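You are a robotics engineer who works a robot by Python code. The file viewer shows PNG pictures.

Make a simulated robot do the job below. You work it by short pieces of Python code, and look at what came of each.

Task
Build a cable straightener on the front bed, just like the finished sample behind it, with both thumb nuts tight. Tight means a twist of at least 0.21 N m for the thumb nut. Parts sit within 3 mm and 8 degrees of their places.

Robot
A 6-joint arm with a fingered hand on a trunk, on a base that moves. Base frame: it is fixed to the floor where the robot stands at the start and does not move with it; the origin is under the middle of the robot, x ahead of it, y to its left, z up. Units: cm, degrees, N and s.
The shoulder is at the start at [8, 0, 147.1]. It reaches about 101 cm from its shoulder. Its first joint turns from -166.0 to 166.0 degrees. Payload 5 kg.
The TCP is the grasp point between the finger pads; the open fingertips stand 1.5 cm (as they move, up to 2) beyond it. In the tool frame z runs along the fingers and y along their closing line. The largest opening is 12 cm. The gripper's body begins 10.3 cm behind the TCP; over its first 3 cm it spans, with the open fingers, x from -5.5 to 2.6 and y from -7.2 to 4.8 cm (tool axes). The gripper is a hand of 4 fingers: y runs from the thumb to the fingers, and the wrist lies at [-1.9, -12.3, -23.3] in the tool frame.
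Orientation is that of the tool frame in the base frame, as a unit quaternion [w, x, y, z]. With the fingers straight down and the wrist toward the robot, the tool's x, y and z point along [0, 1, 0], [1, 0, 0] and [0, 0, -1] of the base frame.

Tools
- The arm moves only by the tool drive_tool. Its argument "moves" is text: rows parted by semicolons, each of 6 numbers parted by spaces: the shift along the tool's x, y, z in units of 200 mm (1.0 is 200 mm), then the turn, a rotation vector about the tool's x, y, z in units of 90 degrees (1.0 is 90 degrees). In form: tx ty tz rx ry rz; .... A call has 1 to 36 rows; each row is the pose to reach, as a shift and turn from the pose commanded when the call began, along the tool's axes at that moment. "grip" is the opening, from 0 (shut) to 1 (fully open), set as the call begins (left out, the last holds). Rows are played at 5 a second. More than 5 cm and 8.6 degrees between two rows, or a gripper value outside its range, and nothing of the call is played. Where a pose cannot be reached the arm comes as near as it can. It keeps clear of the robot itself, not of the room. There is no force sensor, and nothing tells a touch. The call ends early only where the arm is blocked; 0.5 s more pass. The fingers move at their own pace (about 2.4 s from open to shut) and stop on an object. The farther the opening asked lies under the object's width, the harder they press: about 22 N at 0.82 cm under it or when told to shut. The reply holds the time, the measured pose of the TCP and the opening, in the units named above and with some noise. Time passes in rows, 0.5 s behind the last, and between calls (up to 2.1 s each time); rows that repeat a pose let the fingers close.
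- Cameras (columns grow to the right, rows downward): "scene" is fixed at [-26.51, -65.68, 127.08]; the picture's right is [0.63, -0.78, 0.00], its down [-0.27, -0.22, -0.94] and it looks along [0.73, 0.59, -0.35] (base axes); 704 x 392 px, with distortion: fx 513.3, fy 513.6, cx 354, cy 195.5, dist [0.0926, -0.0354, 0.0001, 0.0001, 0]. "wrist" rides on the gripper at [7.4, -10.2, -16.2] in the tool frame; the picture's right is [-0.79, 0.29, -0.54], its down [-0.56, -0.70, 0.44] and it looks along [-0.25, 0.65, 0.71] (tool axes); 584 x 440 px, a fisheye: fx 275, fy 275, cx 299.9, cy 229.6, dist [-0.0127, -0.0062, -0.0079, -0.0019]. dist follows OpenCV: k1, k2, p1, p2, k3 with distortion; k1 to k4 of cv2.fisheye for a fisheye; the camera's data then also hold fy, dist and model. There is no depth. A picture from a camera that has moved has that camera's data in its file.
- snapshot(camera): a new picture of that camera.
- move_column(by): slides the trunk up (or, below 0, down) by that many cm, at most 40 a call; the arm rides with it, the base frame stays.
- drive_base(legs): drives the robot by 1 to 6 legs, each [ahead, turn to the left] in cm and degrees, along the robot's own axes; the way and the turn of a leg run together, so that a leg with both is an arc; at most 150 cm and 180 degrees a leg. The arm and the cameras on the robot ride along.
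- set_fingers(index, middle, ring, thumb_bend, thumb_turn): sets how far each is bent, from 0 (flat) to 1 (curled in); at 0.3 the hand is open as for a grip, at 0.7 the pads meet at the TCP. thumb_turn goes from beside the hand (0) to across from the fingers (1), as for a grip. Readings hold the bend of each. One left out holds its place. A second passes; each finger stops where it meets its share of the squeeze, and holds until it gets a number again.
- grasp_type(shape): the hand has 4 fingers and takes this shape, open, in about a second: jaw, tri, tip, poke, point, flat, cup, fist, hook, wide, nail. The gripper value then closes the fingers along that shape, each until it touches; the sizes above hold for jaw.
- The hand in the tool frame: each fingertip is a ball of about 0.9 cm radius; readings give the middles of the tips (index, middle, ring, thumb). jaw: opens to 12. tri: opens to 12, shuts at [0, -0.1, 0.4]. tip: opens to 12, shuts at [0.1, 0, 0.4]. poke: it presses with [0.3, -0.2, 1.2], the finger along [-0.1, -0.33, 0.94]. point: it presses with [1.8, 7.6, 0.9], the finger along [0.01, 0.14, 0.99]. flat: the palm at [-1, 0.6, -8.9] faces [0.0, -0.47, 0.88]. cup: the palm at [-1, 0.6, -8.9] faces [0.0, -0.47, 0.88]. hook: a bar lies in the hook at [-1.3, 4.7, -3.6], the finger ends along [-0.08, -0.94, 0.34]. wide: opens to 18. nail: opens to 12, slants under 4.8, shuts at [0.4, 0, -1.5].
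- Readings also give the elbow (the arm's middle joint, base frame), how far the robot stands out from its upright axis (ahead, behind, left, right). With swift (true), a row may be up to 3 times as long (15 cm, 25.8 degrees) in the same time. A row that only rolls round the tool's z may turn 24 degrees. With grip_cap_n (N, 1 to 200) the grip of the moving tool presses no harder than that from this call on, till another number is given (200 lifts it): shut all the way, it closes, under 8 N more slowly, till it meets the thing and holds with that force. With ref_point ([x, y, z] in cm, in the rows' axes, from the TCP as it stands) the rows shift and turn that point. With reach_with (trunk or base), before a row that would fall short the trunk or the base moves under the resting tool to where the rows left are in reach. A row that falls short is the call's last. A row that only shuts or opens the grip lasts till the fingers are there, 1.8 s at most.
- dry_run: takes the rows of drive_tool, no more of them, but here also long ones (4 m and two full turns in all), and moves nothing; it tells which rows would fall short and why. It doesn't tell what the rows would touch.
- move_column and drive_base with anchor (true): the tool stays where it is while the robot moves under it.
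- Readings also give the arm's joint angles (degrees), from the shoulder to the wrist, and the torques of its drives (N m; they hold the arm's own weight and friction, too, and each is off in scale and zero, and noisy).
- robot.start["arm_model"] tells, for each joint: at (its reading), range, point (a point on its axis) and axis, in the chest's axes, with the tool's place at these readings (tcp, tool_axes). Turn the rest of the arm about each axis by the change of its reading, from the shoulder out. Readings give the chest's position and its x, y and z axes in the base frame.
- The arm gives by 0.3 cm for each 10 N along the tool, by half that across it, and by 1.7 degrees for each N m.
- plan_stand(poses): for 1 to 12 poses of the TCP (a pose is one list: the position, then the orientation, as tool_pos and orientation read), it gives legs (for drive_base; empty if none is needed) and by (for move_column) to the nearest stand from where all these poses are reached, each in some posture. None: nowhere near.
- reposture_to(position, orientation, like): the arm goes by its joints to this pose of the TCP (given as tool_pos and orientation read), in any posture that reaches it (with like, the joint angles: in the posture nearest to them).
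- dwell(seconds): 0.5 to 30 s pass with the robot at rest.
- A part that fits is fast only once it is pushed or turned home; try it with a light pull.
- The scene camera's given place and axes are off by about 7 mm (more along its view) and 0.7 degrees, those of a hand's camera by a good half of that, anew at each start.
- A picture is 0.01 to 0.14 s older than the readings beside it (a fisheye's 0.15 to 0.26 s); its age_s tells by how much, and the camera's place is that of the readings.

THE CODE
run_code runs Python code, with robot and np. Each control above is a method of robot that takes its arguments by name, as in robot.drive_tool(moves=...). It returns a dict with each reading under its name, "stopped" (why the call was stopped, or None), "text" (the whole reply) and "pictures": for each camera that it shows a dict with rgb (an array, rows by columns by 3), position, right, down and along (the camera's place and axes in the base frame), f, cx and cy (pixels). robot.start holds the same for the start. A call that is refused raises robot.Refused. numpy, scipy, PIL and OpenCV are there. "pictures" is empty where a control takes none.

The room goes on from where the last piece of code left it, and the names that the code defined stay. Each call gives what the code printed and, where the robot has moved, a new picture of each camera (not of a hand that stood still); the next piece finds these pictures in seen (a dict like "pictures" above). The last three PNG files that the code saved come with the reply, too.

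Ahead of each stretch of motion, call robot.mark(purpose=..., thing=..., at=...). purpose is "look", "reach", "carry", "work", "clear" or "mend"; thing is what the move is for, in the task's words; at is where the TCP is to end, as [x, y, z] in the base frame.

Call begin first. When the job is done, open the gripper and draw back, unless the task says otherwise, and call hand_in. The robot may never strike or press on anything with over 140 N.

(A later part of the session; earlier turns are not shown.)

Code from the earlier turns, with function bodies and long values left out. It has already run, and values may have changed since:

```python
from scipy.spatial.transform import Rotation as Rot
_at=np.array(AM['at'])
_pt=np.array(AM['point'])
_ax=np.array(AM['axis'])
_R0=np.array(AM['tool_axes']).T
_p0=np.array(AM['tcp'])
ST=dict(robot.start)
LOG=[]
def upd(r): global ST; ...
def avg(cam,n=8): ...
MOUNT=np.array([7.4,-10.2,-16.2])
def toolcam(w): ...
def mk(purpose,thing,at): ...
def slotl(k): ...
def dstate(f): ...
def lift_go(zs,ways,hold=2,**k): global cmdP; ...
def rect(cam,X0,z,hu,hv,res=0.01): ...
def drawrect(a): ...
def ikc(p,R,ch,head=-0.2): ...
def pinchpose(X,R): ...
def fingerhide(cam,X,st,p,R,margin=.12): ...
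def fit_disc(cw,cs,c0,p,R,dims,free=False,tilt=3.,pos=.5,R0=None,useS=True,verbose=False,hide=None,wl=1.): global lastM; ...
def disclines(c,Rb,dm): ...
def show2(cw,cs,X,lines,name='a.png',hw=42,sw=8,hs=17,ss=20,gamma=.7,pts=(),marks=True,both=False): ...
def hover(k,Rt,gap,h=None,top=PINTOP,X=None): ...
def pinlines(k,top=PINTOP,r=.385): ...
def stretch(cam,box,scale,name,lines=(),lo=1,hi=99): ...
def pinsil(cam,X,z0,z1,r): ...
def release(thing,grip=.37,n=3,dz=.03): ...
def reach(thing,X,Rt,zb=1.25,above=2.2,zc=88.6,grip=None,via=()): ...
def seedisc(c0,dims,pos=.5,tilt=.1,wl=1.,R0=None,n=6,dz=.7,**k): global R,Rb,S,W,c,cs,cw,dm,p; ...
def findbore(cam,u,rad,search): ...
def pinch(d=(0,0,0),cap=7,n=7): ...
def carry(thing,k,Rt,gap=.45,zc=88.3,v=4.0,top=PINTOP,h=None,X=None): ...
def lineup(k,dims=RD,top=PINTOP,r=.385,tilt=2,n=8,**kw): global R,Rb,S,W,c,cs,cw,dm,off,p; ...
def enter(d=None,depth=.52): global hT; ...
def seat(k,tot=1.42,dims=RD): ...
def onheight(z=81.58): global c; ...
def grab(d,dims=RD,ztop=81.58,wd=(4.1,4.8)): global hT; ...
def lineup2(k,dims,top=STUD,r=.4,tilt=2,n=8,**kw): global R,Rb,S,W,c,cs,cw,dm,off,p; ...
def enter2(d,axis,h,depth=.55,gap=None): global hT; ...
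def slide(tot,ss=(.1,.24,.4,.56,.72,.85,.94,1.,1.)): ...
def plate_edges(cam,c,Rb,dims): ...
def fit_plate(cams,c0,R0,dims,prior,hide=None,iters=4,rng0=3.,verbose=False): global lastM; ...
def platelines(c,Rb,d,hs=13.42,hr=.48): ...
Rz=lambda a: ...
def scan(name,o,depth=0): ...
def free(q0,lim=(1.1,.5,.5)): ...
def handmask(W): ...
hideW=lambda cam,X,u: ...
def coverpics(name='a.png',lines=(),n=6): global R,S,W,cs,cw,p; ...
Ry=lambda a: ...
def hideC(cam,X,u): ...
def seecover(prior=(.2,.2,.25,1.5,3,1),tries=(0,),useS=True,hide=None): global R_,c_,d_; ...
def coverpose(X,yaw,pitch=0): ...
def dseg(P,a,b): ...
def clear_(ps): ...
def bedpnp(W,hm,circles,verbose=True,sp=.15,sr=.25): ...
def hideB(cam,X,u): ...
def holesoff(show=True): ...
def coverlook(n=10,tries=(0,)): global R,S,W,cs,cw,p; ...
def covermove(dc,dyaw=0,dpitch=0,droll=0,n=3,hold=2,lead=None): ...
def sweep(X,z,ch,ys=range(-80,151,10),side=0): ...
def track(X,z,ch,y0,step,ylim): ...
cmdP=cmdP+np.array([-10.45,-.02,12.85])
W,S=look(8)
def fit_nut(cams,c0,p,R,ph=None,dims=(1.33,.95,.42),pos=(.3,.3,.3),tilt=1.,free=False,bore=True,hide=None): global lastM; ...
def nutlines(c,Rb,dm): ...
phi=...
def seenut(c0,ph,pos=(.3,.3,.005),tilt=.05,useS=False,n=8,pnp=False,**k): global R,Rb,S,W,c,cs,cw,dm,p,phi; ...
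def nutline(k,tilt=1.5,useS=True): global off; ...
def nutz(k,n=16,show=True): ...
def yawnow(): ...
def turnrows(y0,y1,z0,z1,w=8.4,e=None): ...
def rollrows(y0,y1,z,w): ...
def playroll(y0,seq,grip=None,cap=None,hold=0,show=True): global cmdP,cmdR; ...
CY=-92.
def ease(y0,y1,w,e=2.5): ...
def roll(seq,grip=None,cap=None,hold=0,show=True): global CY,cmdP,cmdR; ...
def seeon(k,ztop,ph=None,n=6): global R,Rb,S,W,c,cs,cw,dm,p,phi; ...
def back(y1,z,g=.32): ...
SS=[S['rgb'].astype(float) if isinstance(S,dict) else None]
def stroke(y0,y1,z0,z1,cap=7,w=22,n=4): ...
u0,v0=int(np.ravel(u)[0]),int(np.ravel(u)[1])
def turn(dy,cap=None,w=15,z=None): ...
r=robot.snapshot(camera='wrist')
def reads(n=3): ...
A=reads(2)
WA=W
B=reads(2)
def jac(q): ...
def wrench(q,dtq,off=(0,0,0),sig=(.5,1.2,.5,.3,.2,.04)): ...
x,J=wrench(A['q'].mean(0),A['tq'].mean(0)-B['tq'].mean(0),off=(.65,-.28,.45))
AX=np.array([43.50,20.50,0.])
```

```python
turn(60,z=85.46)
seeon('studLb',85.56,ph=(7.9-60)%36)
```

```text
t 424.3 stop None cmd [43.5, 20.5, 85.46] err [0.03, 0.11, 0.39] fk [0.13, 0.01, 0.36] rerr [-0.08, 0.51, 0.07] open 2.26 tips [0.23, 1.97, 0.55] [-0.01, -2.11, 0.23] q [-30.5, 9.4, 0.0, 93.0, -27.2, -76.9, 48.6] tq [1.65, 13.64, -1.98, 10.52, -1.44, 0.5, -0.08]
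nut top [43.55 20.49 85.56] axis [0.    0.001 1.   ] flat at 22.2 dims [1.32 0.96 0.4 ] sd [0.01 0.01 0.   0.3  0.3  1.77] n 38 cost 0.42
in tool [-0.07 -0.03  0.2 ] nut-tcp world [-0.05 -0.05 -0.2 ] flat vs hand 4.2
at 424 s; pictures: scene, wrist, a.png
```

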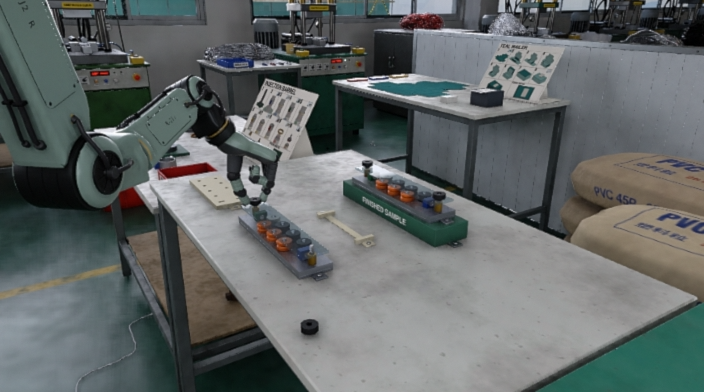

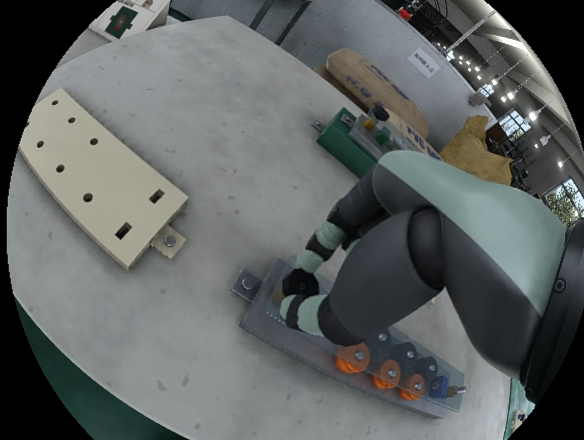

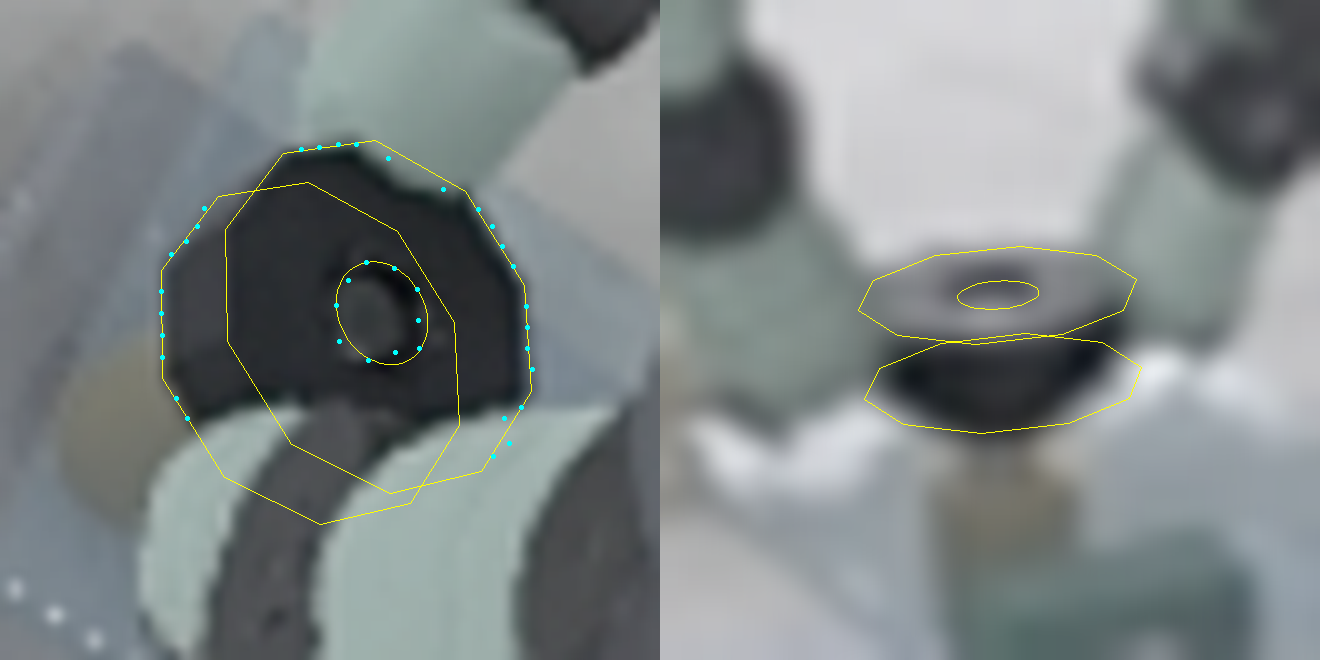

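```python
ph=22.2
for dy in (59,59):
    turn(dy,z=85.44)
    ph=(ph-dy)%36
    seeon('studLb',85.53,ph=ph)
    lag=(phi-ph+18)%36-18; print('lag',lag); ph=phi
    if abs(ST['fingertips'][3][0])>.2 or abs(lag)>6: break
```

```text
t 425.6 stop None cmd [43.5, 20.5, 85.44] err [-0.01, 0.06, 0.4] fk [0.07, -0.12, 0.35] rerr [0.1, 0.13, -0.09] open 1.99 tips [0.05, 1.89, 0.45] [0.19, -2.07, 0.34] q [-35.1, 26.9, 0.0, 67.2, -35.6, -106.0, 105.3] tq [1.64, 16.58, -2.11, 7.98, -1.01, -1.13, -0.18]
nut top [43.51 20.56 85.53] axis [0.001 0.001 1.   ] flat at 32.6 dims [1.34 0.96 0.35] sd [0.01 0.01 0.   0.31 0.31 1.93] n 35 cost 0.61
in tool [ 0.   -0.09  0.22] nut-tcp world [-0.02  0.08 -0.22] flat vs hand 1.6
lag -2.6042372950649977
t 427.1 stop None cmd [43.5, 20.5, 85.44] err [0.03, 0.06, 0.39] fk [0.14, -0.08, 0.33] rerr [0.06, -0.15, 0.05] open 1.91 tips [0.05, 1.89, 0.45] [-0.02, -2.0, 0.43] q [-27.8, 52.1, 0.0, 20.3, -10.1, -107.7, 163.5] tq [0.04, 23.09, -1.97, 6.69, 0.35, -1.52, -0.18]
nut top [43.58 20.6  85.53] axis [ 0.004 -0.001  1.   ] flat at 15.0 dims [1.31 0.96 0.33] sd [0.01 0.01 0.01 0.3  0.42 1.79] n 36 cost 0.66
in tool [-0.07 -0.08  0.2 ] nut-tcp world [ 0.01  0.1  -0.2 ] flat vs hand 7.0
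lag 5.359807036014615
at 427 s; pictures: scene, wrist, a.png
```

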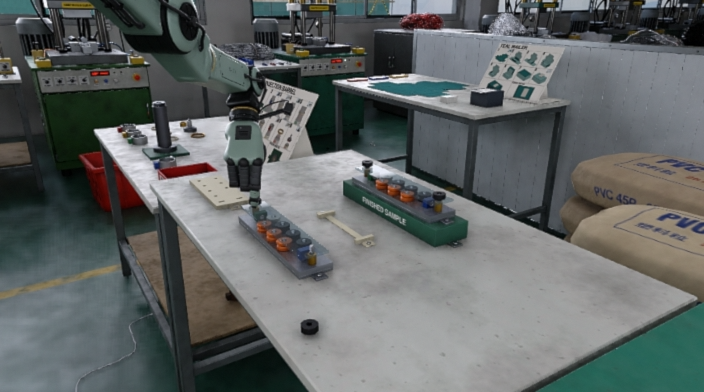

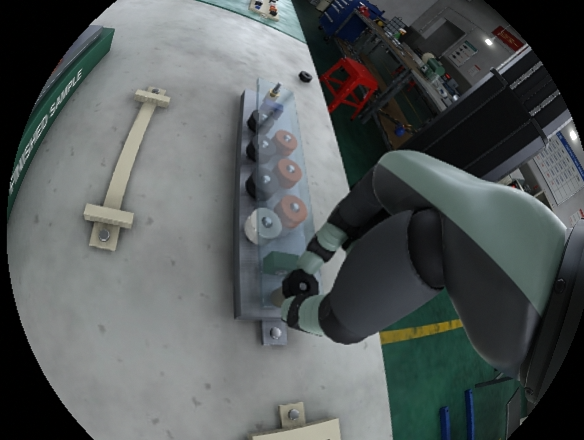

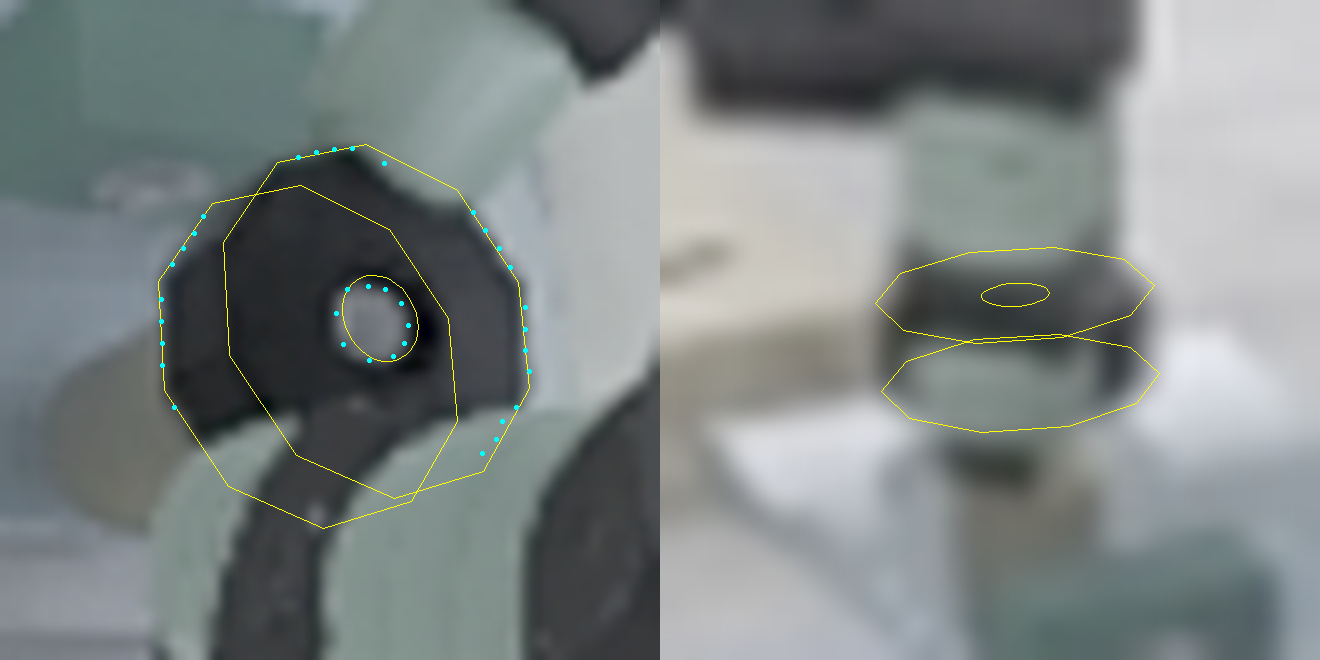

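```python
back(155,85.46,g=.33)
seeon('studLb',85.53,ph=15)
SS.append(S['rgb'].astype(float))
for s_ in SS:
    print(np.round(s_[v0-7:v0+10,u0-2:u0+3].mean((1,2))).astype(int), np.round(s_[v0-7:v0+10,u0-5:u0-3].mean((1,2))).astype(int))
```

```text
t 433.2 stop None cmd [43.5, 20.5, 85.46] err [-0.03, 0.0, 0.39] fk [-0.01, -0.09, 0.25] rerr [-0.36, -0.5, -0.35] open 4.01 tips [-0.01, 2.95, 0.53] [-0.05, -3.03, 0.44] q [-15.4, 48.5, 0.0, 27.3, 24.0, -104.8, -140.4] tq [0.72, 24.78, -1.99, 8.37, 0.52, -1.04, -0.01]
nut top [43.59 20.44 85.53] axis [ 0.003 -0.005  1.   ] flat at 14.3 dims [1.33 0.96 0.33] sd [0.01 0.01 0.   0.48 0.36 1.47] n 50 cost 0.61
in tool [-0.02 -0.11  0.19] nut-tcp world [ 0.11 -0.03 -0.19] flat vs hand 3.3
[180 182 153  86  40  63  65  29  17  17  25  65 101  80  78  77  67] [175 174 171 139  97  81  50  23  18  34 110 198 200 185 146 123 118]
[178 178 168 113  52  46  81  47  19  16  17  39  82  76  73  72  67] [174 172 171 158 118  90  66  29  16  24  88 182 200 183 148 125 120]
[178 179 181 137  83  46  73  57  25  17  16  29  70  78  73  70  68] [173 170 170 170 136  94  70  37  20  20  70 160 199 164 126 112 117]
[180 181 184 168 111  52  59  82  39  17  17  16  34  75  77  71  65] [174 171 171 173 160 108  84  50  23  17  45 125 186 141 125 123 119]
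[180 180 185 182 116  66  65  95  47  19  18  15  25  65  79  74  67] [173 170 169 173 173 128  92  68  32  19  36 101 167 139 111 110 117]
at 433 s; pictures: scene, wrist, a.png
```

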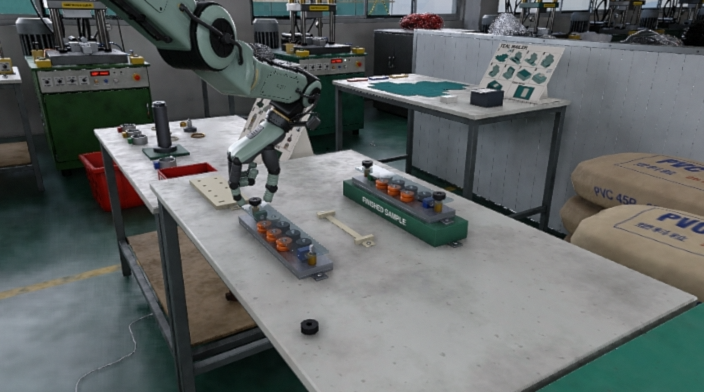

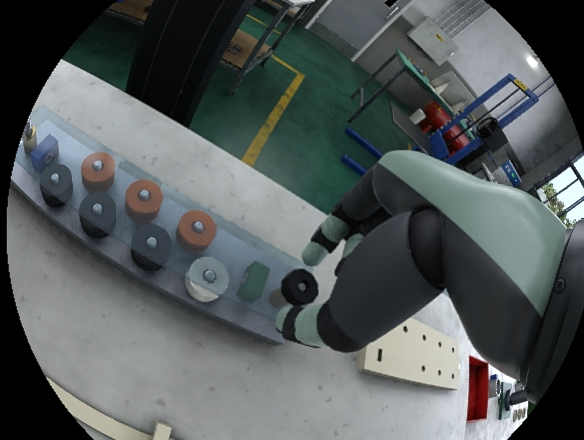

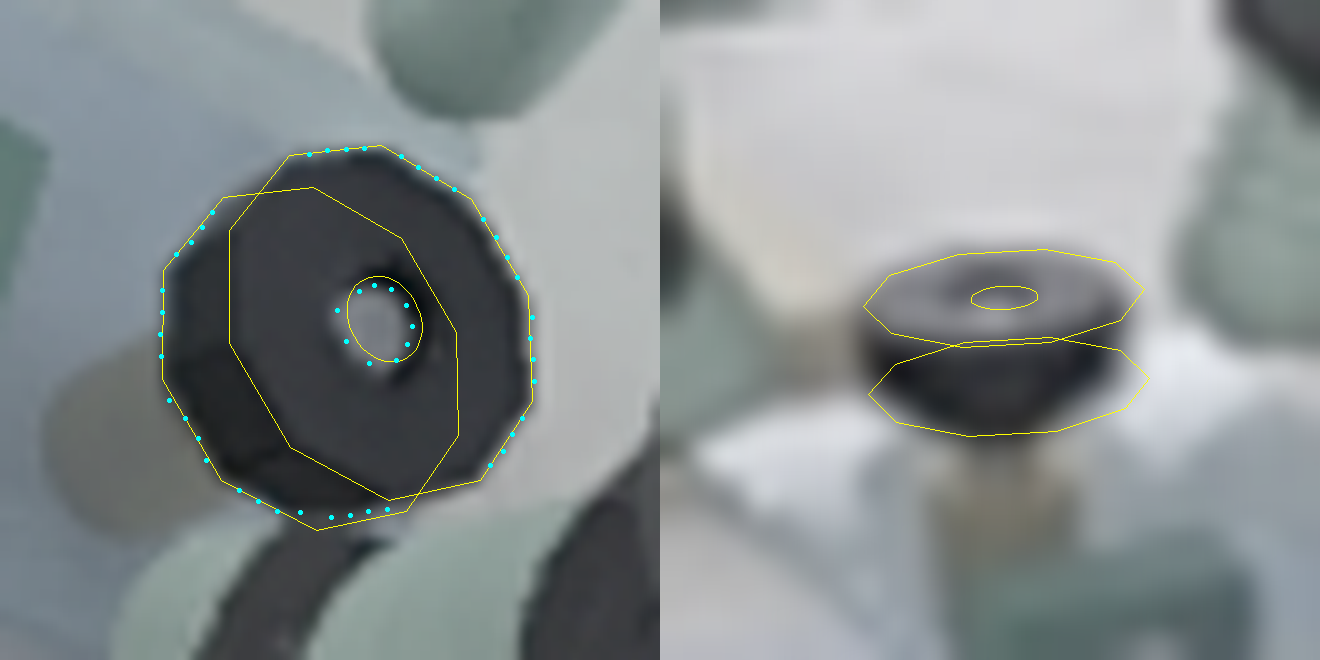

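```python
from PIL import Image
import cv2
S=avg('scene',12); im=S['rgb'].astype(np.float32)
tiles=[]
for (u,v) in [(255,204),(367,167),(438,199),(311,254)]:
    t=cv2.resize(im[v-16:v+16,u-11:u+11],None,fx=15,fy=15,interpolation=cv2.INTER_CUBIC)
    tiles.append(255*(np.clip(t,0,255)/255)**.6)
Image.fromarray(np.hstack(tiles).astype(np.uint8)).save('a.png')
```

```text
at 433 s; pictures: a.png
```

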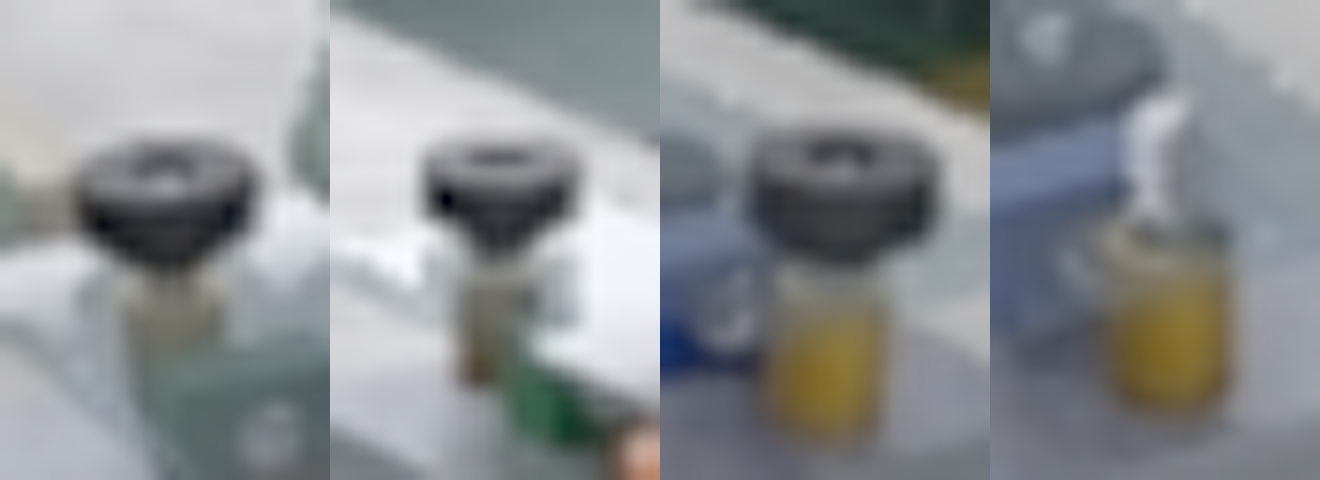

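```python
mk('work','thumb nut',np.r_[AX[:2],85.42])
roll([(155,85.42)]*5,grip=0,cap=7)
seeon('studLb',85.53,ph=14.3); ph=phi
for dy in (50,50,50):
    turn(dy)
    ph=(ph-dy)%36
    seeon('studLb',85.5,ph=ph)
    lag=(phi-ph+18)%36-18; print('lag',lag); ph=phi
    if abs(ST['fingertips'][3][0])>.25 or abs(lag)>6: break
```

```text
t 435.3 stop None cmd [43.5, 20.5, 85.42] err [-0.04, 0.02, 0.21] fk [0.17, -0.04, 0.38] rerr [-0.46, -0.56, -0.25] open 2.12 tips [0.09, 1.99, 0.39] [0.06, -2.11, 0.33] q [-15.4, 48.8, 0.0, 26.9, 24.0, -104.5, -140.3] tq [0.24, 24.47, -2.06, 7.91, 0.73, -1.16, -0.05]
nut top [43.69 20.49 85.53] axis [-0.001 -0.002  1.   ] flat at 13.7 dims [1.31 0.95 0.33] sd [0.01 0.01 0.01 0.33 0.3  1.98] n 40 cost 0.81
in tool [-0.04 -0.1   0.17] nut-tcp world [ 0.1  -0.   -0.17] flat vs hand 2.7
t 436.8 stop None cmd [43.5, 20.5, 85.42] err [0.0, 0.06, 0.19] fk [0.21, -0.07, 0.36] rerr [-0.26, 0.2, -0.17] open 2.13 tips [0.09, 1.99, 0.39] [-0.2, -2.1, 0.3] q [-9.5, 28.3, 0.0, 64.7, 37.3, -96.1, -92.8] tq [0.72, 18.27, -1.86, 9.59, 1.06, -0.14, 0.04]
nut top [43.63 20.38 85.5 ] axis [-0.004 -0.002  1.   ] flat at 24.7 dims [1.32 0.96 0.33] sd [0.01 0.01 0.   0.32 0.41 1.9 ] n 41 cost 0.7
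in tool [ 0.   -0.13  0.17] nut-tcp world [ 0.03 -0.12 -0.17] flat vs hand -8.3
lag -10.98662063796209
at 437 s; pictures: scene, wrist, a.png
```

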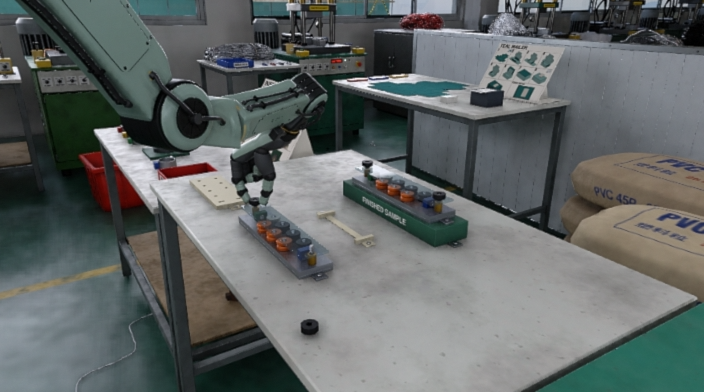

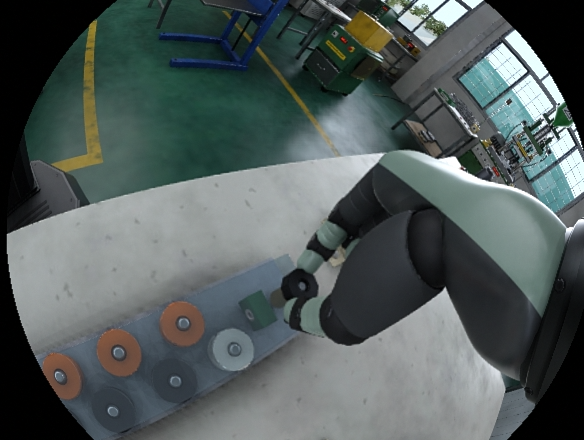

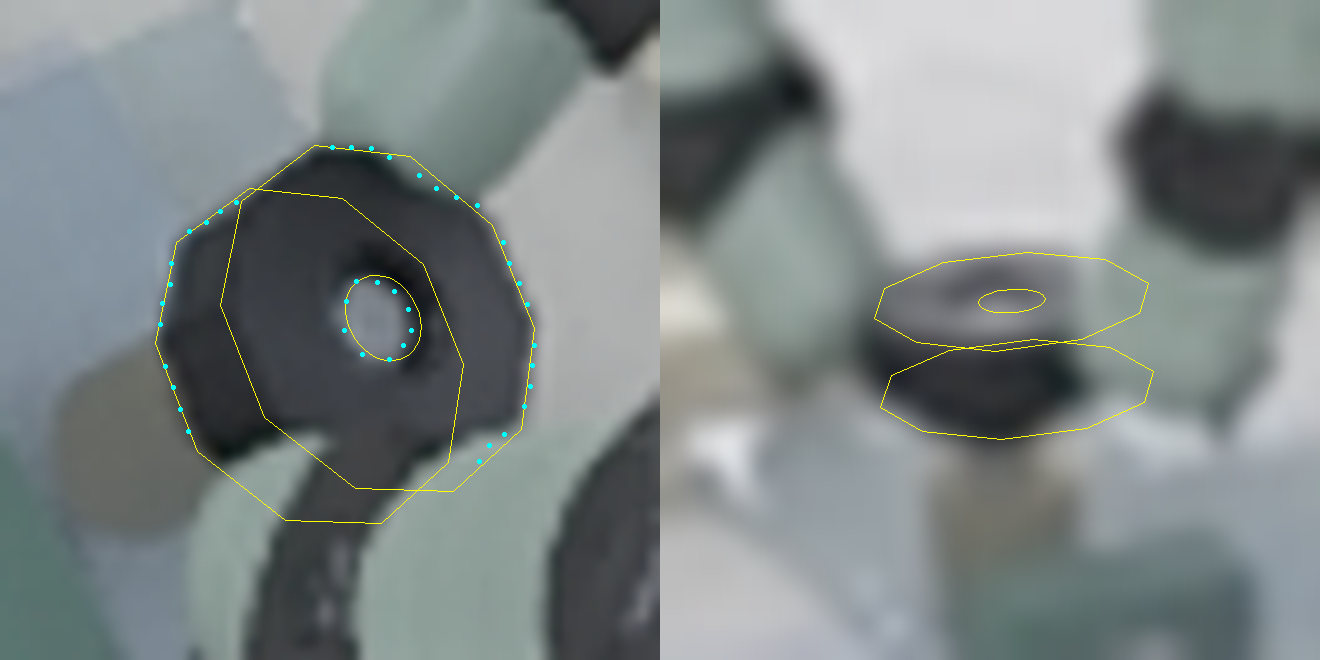

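```python
turn(14)
seeon('studLb',85.5,ph=20)
print(ST['bend'])
```

```text
t 437.4 stop None cmd [43.5, 20.5, 85.42] err [-0.03, 0.03, 0.25] fk [0.03, 0.06, 0.43] rerr [-0.12, 0.34, -0.38] open 2.08 tips [0.13, 1.93, 0.45] [-0.25, -2.01, 0.5] q [-9.1, 23.4, 0.0, 72.7, 36.9, -90.6, -80.2] tq [-0.07, 18.16, -2.0, 10.16, 1.44, -0.42, 0.19]
nut top [43.48 20.5  85.5 ] axis [-0.003 -0.001  1.   ] flat at 10.4 dims [1.33 0.96 0.34] sd [0.01 0.02 0.   0.31 0.35 2.2 ] n 39 cost 0.77
in tool [ 0.03 -0.05  0.23] nut-tcp world [-0.03 -0.05 -0.23] flat vs hand -8.6
[0.62, 1.0, 1.0, 0.64, 1.0]
at 437 s; pictures: scene, wrist, a.png
```

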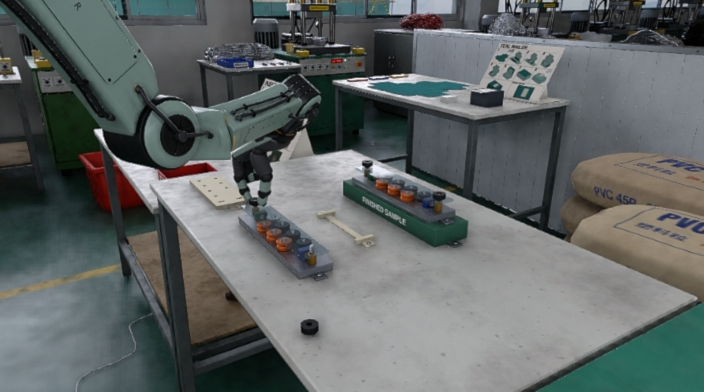

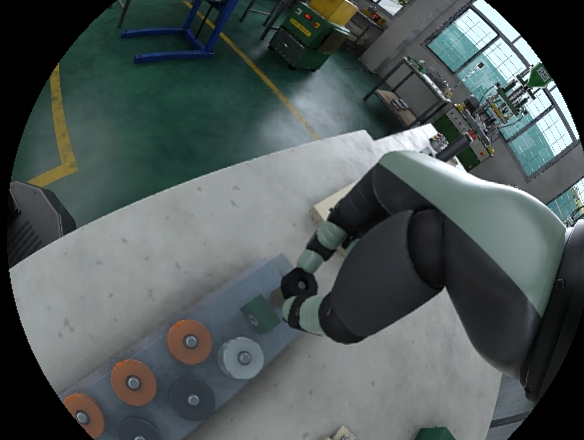

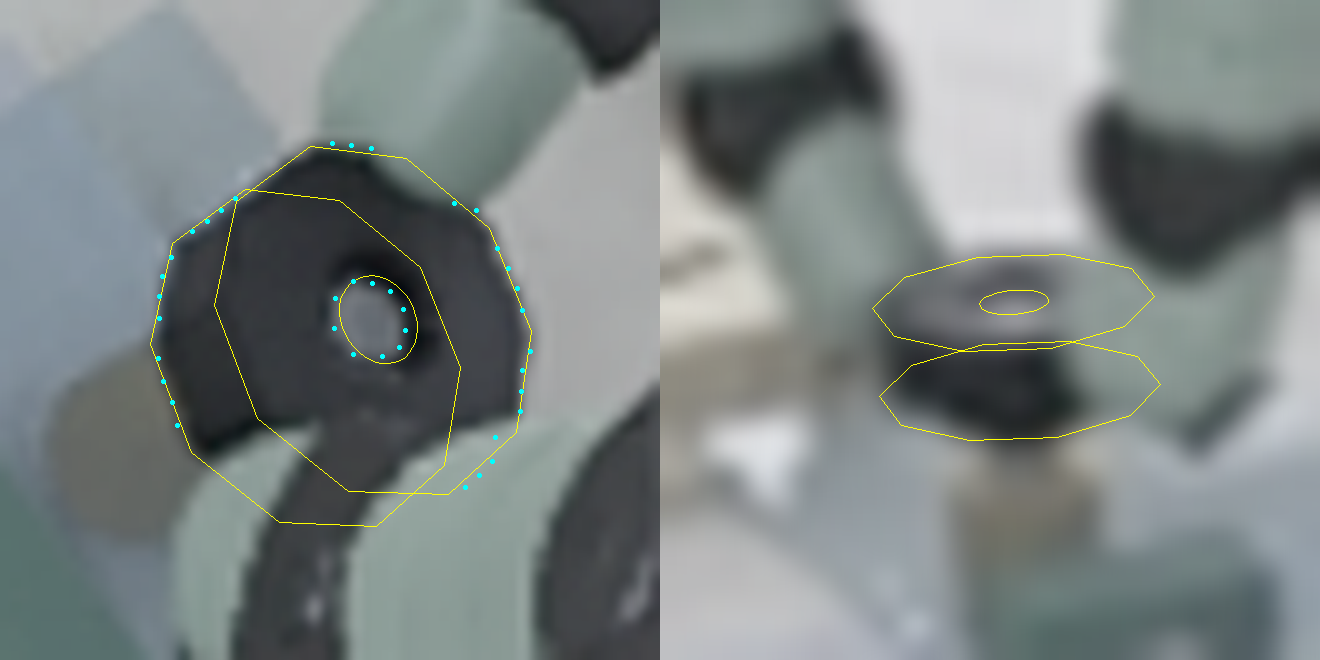

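```python
turn(27)
seeon('studLb',85.5,ph=(10.4-27)%36)
```

```text
t 438.1 stop None cmd [43.5, 20.5, 85.42] err [-0.04, 0.04, 0.23] fk [0.04, -0.01, 0.23] rerr [-0.46, 0.58, -0.57] open 2.06 tips [0.13, 1.93, 0.45] [-0.37, -2.0, 0.47] q [-10.3, 14.6, 0.0, 85.6, 30.7, -78.5, -54.7] tq [0.92, 16.52, -1.89, 10.95, 0.77, 0.81, 0.18]
nut top [43.5  20.41 85.5 ] axis [-0.002 -0.     1.   ] flat at 26.9 dims [1.31 0.95 0.33] sd [0.01 0.01 0.01 0.3  0.33 1.85] n 41 cost 0.68
in tool [-0.02 -0.12  0.13] nut-tcp world [-0.03 -0.11 -0.13] flat vs hand -1.1
at 438 s; pictures: scene, wrist, a.png
```

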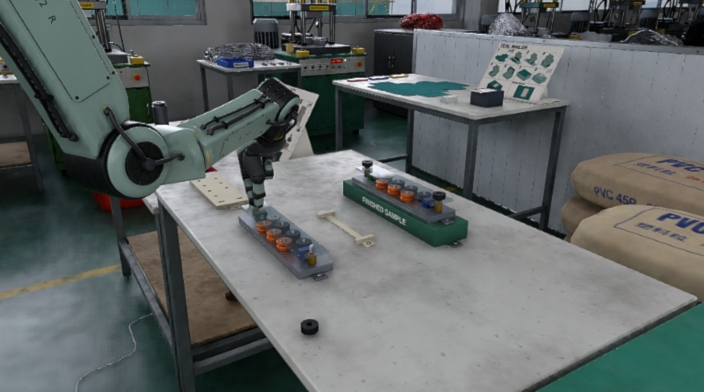

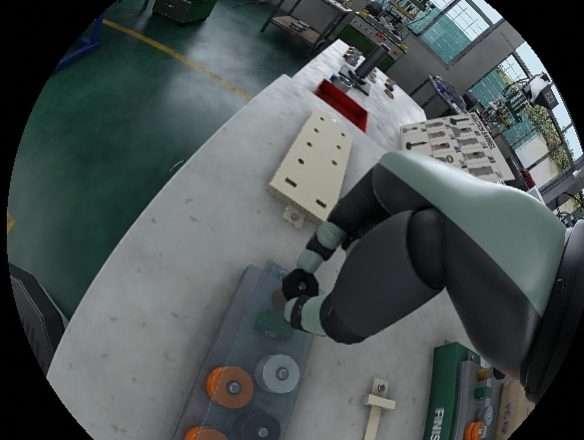

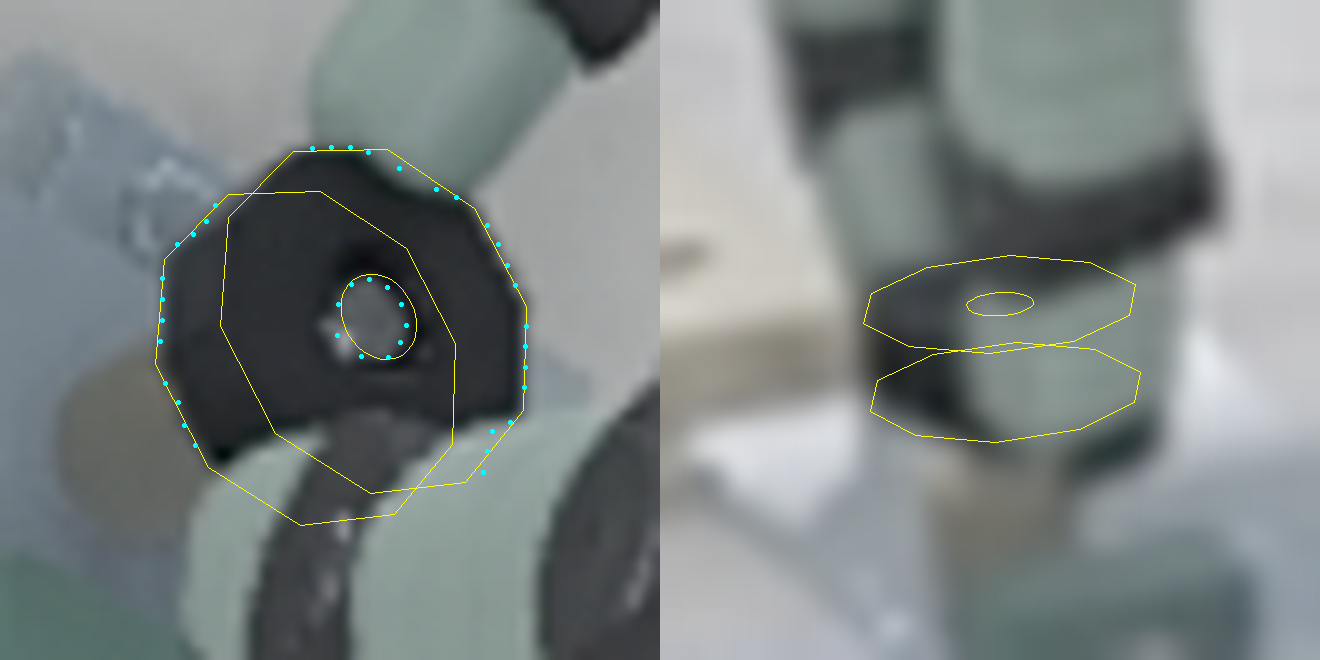

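```python
BASE60=B['tq'].mean(0)
A=reads(1); print(A['tq'])
wrench(A['q'].mean(0),A['tq'].mean(0)-BASE60,off=(0,-.1,.45))
roll([(CY,85.42),(CY,85.42),(CY-5,85.42),(CY-10,85.42),(CY-12,85.42)],grip=0,cap=12)
A=reads(1); print(A['tq'])
wrench(A['q'].mean(0),A['tq'].mean(0)-np.array([.9,15.3,-1.5,11.4,.75,1.0,-.03]),off=(0,-.1,.45))
seeon('studLb',85.5,ph=20)
```

```text
[[ 0.92 16.52 -1.89 10.95  0.77  0.81  0.18]
 [ 0.97 16.18 -1.85 10.45  1.02  0.79  0.11]]
on the nut, tool axes: F [ 0.6  0.  -0.2] M [0.02 0.02 0.19] sd [0.83 1.06 1.33 0.14 0.15 0.1 ]
t 439.9 stop None cmd [43.5, 20.5, 85.42] err [-0.04, 0.02, 0.2] fk [0.07, -0.08, 0.23] rerr [-0.32, 0.47, -0.44] open 2.18 tips [0.14, 1.99, 0.48] [-0.16, -1.97, 0.26] q [-12.1, 11.4, 0.0, 90.1, 24.6, -73.3, -41.7] tq [1.07, 13.77, -2.09, 10.46, 1.06, 0.83, 0.14]
[[ 1.07 13.77 -2.09 10.46  1.06  0.83  0.14]
 [ 0.27 14.09 -2.13 10.81  0.93  0.61  0.26]]
on the nut, tool axes: F [ 1.4 -0.2  1.1] M [-0.02  0.02  0.21] sd [0.8  1.19 1.37 0.15 0.14 0.11]
nut top [43.52 20.41 85.5 ] axis [-0.002  0.002  1.   ] flat at 12.0 dims [1.32 0.96 0.31] sd [0.01 0.01 0.   0.33 0.34 1.93] n 40 cost 0.88
in tool [ 0.03 -0.09  0.13] nut-tcp world [-0.08 -0.05 -0.13] flat vs hand -4.0
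at 440 s; pictures: scene, wrist, a.png
```

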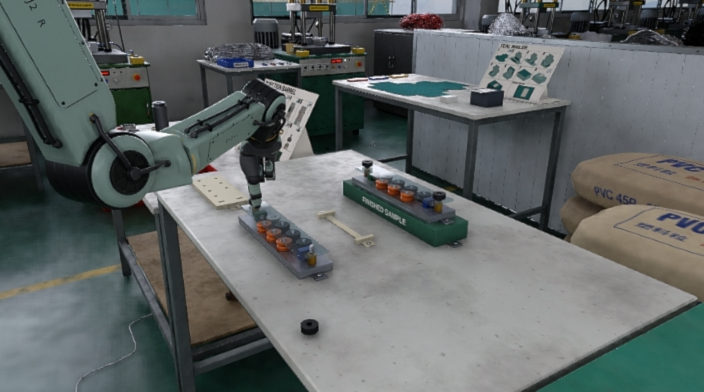

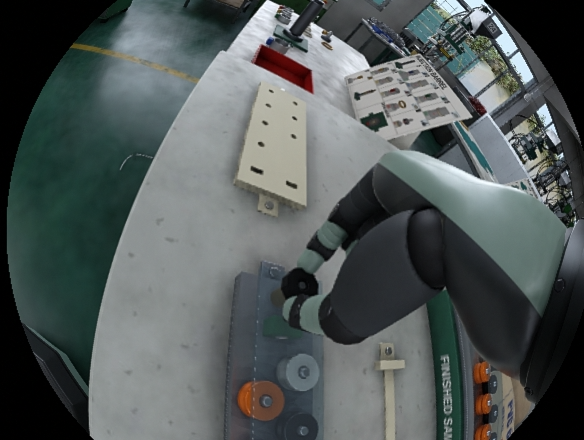

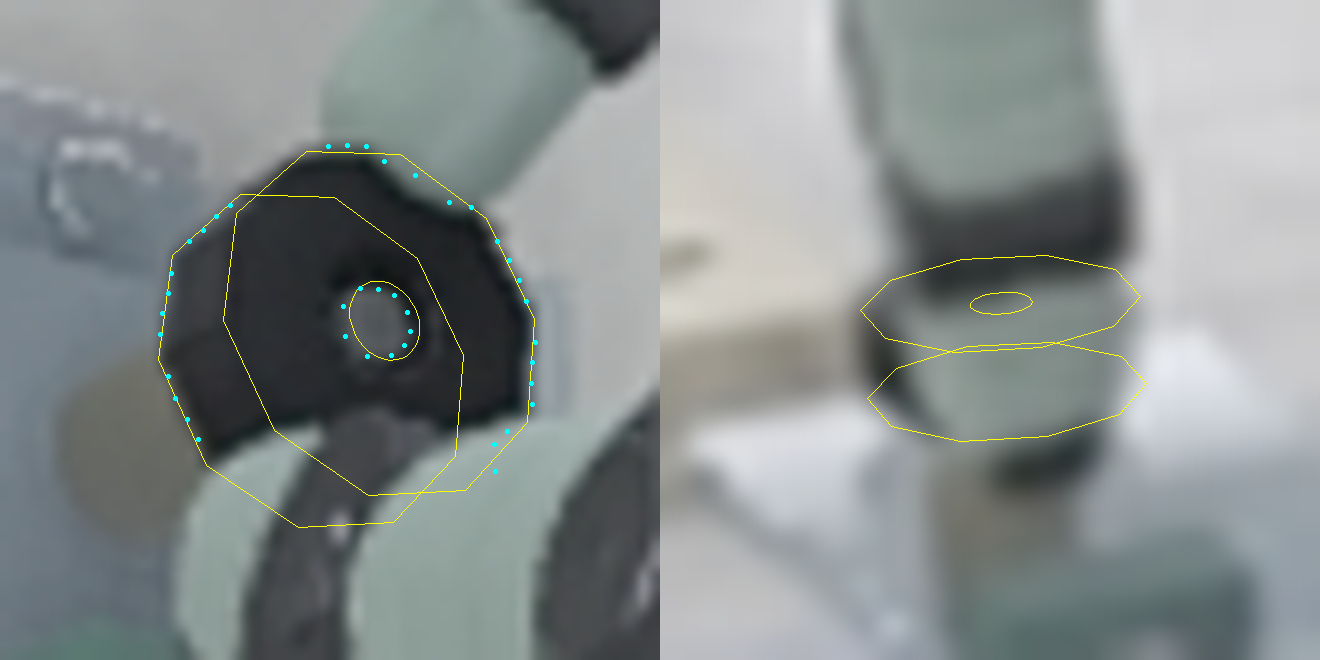

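```python
turn(24,cap=14,w=9)
A=reads(1); print(A['tq'])
seeon('studLb',85.5,ph=(12-22)%36)
for l in LOG[-22:]:
    print(round(np.degrees(np.arctan2(l[1][1,1],l[1][0,1]))), l[2]['opening'], l[2]['joint torques'], l[2]['fingertips'][3])
```

```text
t 441.8 stop None cmd [43.5, 20.5, 85.42] err [0.08, -0.18, 0.34] fk [0.08, -0.22, 0.23] rerr [-0.14, 0.22, -0.41] open 2.19 tips [0.1, 2.04, 0.43] [-0.16, -1.97, 0.26] q [-17.6, 7.1, 0.0, 95.8, 7.4, -66.5, -11.8] tq [-3.32, 12.2, -2.39, 10.88, 1.78, 0.81, 0.4]
[[-3.32 12.2  -2.39 10.88  1.78  0.81  0.4 ]
 [-3.06 12.75 -1.86 10.38  1.93  0.79  0.39]]
nut top [43.45 20.54 85.5 ] axis [-0.     0.002  1.   ] flat at 35.1 dims [1.31 0.95 0.4 ] sd [0.01 0.01 0.01 0.33 0.3  1.86] n 41 cost 0.5
in tool [ 0.26 -0.    0.15] nut-tcp world [-0.13  0.23 -0.15] flat vs hand 7.1
145 3.67 [1.24, 23.61, -1.5, 9.72, 0.77, -0.89, -0.04] [-0.02, -2.94, 0.4]
145 2.21 [1.58, 24.49, -2.1, 9.31, 0.41, -0.98, 0.01] [0.02, -2.19, 0.22]
-136 2.09 [-0.08, 24.09, -1.9, 8.25, -0.12, -0.89, -0.15] [0.02, -2.19, 0.22]
155 3.76 [0.89, 25.54, -2.14, 8.44, 0.51, -1.11, 0.03] [-0.06, -2.67, 0.25]
155 2.37 [0.63, 24.24, -1.98, 8.74, 0.7, -1.22, 0.0] [-0.02, -2.2, 0.38]
-133 2.2 [1.02, 22.84, -1.95, 7.51, -0.38, -0.86, -0.08] [0.0, -2.05, 0.3]
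155 4.07 [1.39, 25.5, -2.16, 8.23, 0.63, -1.02, -0.07] [0.03, -3.0, 0.38]
132 2.35 [1.31, 21.27, -1.89, 8.18, 0.51, -0.92, -0.01] [-0.31, -2.76, 0.4]
60 1.75 [-3.1, 7.98, -2.12, 8.23, 2.52, -3.13, 0.5] [-0.94, -1.52, 0.17]
60 4.17 [1.49, 15.71, -1.6, 10.94, 0.89, 0.9, -0.09] [0.01, -3.13, 0.44]
42 4.17 [1.18, 13.73, -2.24, 11.51, 0.66, 1.04, -0.06] [0.01, -3.13, 0.44]
42 2.23 [0.71, 14.89, -1.32, 11.95, 0.64, 1.1, 0.0] [-0.01, -2.11, 0.23]
-18 2.26 [1.65, 13.64, -1.98, 10.52, -1.44, 0.5, -0.08] [-0.01, -2.11, 0.23]
-77 1.99 [1.64, 16.58, -2.11, 7.98, -1.01, -1.13, -0.18] [0.19, -2.07, 0.34]
-136 1.91 [0.04, 23.09, -1.97, 6.69, 0.35, -1.52, -0.18] [-0.02, -2.0, 0.43]
155 4.01 [0.72, 24.78, -1.99, 8.37, 0.52, -1.04, -0.01] [-0.05, -3.03, 0.44]
155 2.12 [0.24, 24.47, -2.06, 7.91, 0.73, -1.16, -0.05] [0.06, -2.11, 0.33]
105 2.13 [0.72, 18.27, -1.86, 9.59, 1.06, -0.14, 0.04] [-0.2, -2.1, 0.3]
91 2.08 [-0.07, 18.16, -2.0, 10.16, 1.44, -0.42, 0.19] [-0.25, -2.01, 0.5]
64 2.06 [0.92, 16.52, -1.89, 10.95, 0.77, 0.81, 0.18] [-0.37, -2.0, 0.47]
52 2.18 [1.07, 13.77, -2.09, 10.46, 1.06, 0.83, 0.14] [-0.16, -1.97, 0.26]
28 2.19 [-3.32, 12.2, -2.39, 10.88, 1.78, 0.81, 0.4] [-0.16, -1.97, 0.26]
at 442 s; pictures: scene, wrist, a.png
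```

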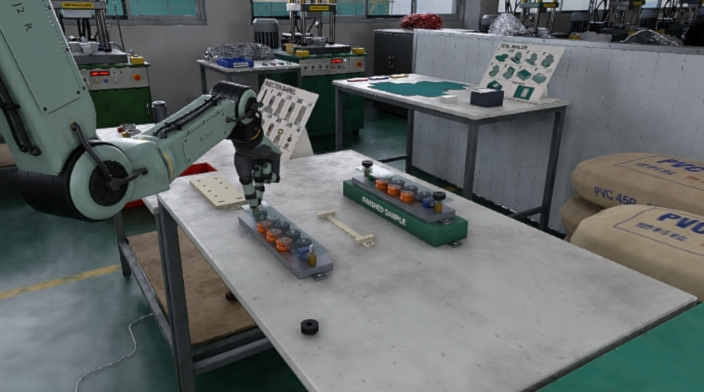

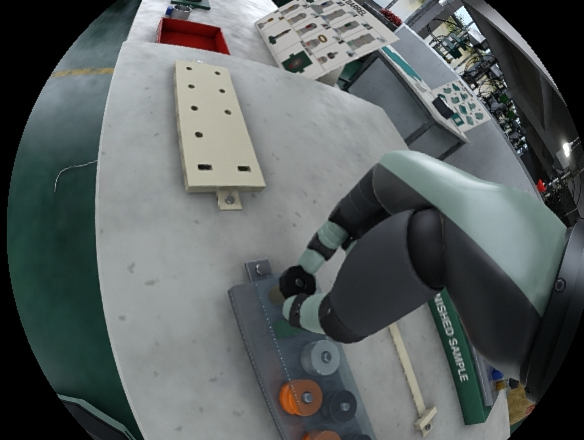

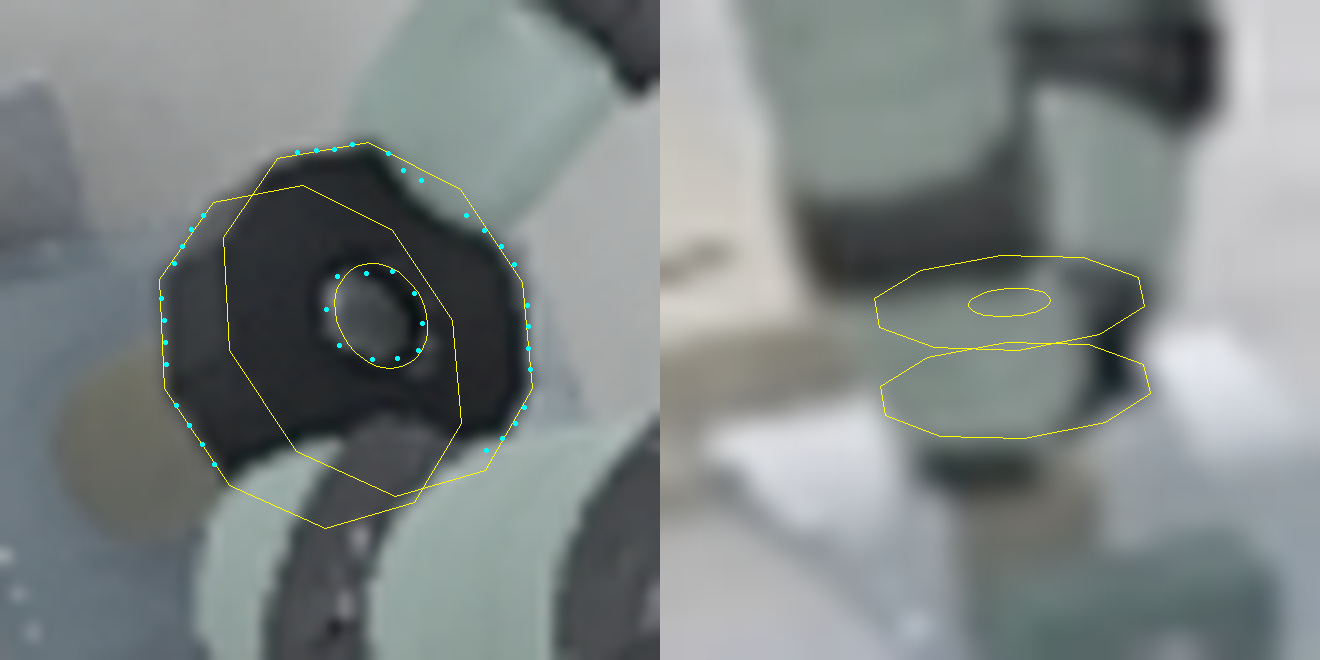

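```python
def camrot(Wa,Wb):
    """turn of the hand camera from a to b, from far things; in tool axes, degrees"""
    a=cv2.cvtColor(np.clip(Wa['rgb'],0,255).astype(np.uint8),cv2.COLOR_RGB2GRAY); b=cv2.cvtColor(np.clip(Wb['rgb'],0,255).astype(np.uint8),cv2.COLOR_RGB2GRAY)
    m=np.zeros_like(a); cv2.circle(m,(300,230),265,255,-1)
    cv2.fillPoly(m,[np.array([[265,250],[305,205],[372,140],[470,160],[584,205],[584,440],[500,410],[440,310],[350,360],[265,345]])],0)
    p0=cv2.goodFeaturesToTrack(a,400,.01,6,mask=m); p1,st,_=cv2.calcOpticalFlowPyrLK(a,b,p0,None,winSize=(15,15),maxLevel=2)
    pb,st2,_=cv2.calcOpticalFlowPyrLK(b,a,p1,None,winSize=(15,15),maxLevel=2)
    ok=(st[:,0]>0)&(np.linalg.norm(pb-p0,axis=2)[:,0]<.1)
    K=np.array([[275,0,299.9],[0,275,229.6],[0,0,1.]]); D=np.array([-0.0127,-0.0062,-0.0079,-0.0019])
    def rays(p):
        x=cv2.fisheye.undistortPoints(p.astype(np.float64),K,D)[:,0]; r=np.c_[x,np.ones(len(x))]; return r/np.linalg.norm(r,axis=1)[:,None]
    r0=rays(p0[ok]); r1=rays(p1[ok])
    Rc=np.array([Wa['right'],Wa['down'],Wa['along']]); dw=r0@Rc; o=np.array(Wa['position'])
    d=np.where(dw[:,2]<-1e-3,(80.5-o[2])/np.minimum(dw[:,2],-1e-3),1e4); X=o+dw*d[:,None]
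    ont=(X[:,0]>12)&(X[:,0]<100)&(abs(X[:,1])<58)
    d=np.where(ont,d,np.minimum(400,np.where(dw[:,2]<-1e-3,-o[2]/np.minimum(dw[:,2],-1e-3),400)))
    from scipy.optimize import least_squares
    def f(x):
        q=Rot.from_rotvec(x[:3]).inv().apply(r0*d[:,None]-x[3:]); q/=np.linalg.norm(q,axis=1)[:,None]; return ((q-r1)*275).ravel()
    s=least_squares(f,np.zeros(6),loss='soft_l1',f_scale=.1)
    _,Rt=toolcam(Wa); M=Rt.T@Rc.T; w=M@s.x[:3]; t=M@s.x[3:]-np.cross(w,MOUNT)
    print('hand turned',np.degrees(w).round(3),'TCP moved',t.round(3),'n',ok.sum(),'res',np.median(abs(s.fun)).round(3)); return np.degrees(w),t
def letgo(g=.33,n=3,off=(0,-.1,.45)):
    global A,B,WA,WB
    A=reads(n); WA=avg('wrist',6)
    roll([(CY,cmdP[2])]*4,grip=g)
    B=reads(n); WB=avg('wrist',6)
    print(A['tq'].mean(0).round(2),B['tq'].mean(0).round(2))
    wrench(A['q'].mean(0),A['tq'].mean(0)-B['tq'].mean(0),off=off)
    camrot(WA,WB)
mk('clear','thumb nut',cmdP)
letgo(off=(.26,0,.45))
seeon('studLb',85.5,ph=35.1)
```

```text
t 445.8 stop None cmd [43.5, 20.5, 85.42] err [-0.05, 0.08, 0.26] fk [-0.07, 0.06, 0.3] rerr [-0.08, 0.31, -0.15] open 3.81 tips [-0.02, 2.96, 0.54] [-0.02, -3.03, 0.4] q [-17.8, 7.1, 0.0, 95.8, 7.3, -66.5, -11.3] tq [0.86, 13.87, -1.62, 11.11, 0.09, 1.35, 0.01]
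[-3.04 12.64 -1.93 10.69  1.9   0.76  0.36] [ 1.04 13.87 -1.77 11.11  0.11  1.34 -0.02]
on the nut, tool axes: F [ 7.6 -0.7 -0. ] M [ 0.   -0.01  0.08] sd [0.74 1.38 1.43 0.15 0.14 0.11]
hand turned [-0.017  0.24   0.115] TCP moved [0.275 0.032 0.048] n 297 res 0.129
nut top [43.52 20.55 85.5 ] axis [-0.003 -0.     1.   ] flat at 1.2 dims [1.32 0.96 0.38] sd [0.01 0.01 0.   0.29 0.33 1.39] n 50 cost 0.31
in tool [-0.04  0.01  0.18] nut-tcp world [ 0.03 -0.03 -0.18] flat vs hand 9.2
at 447 s; pictures: scene, wrist, a.png
```

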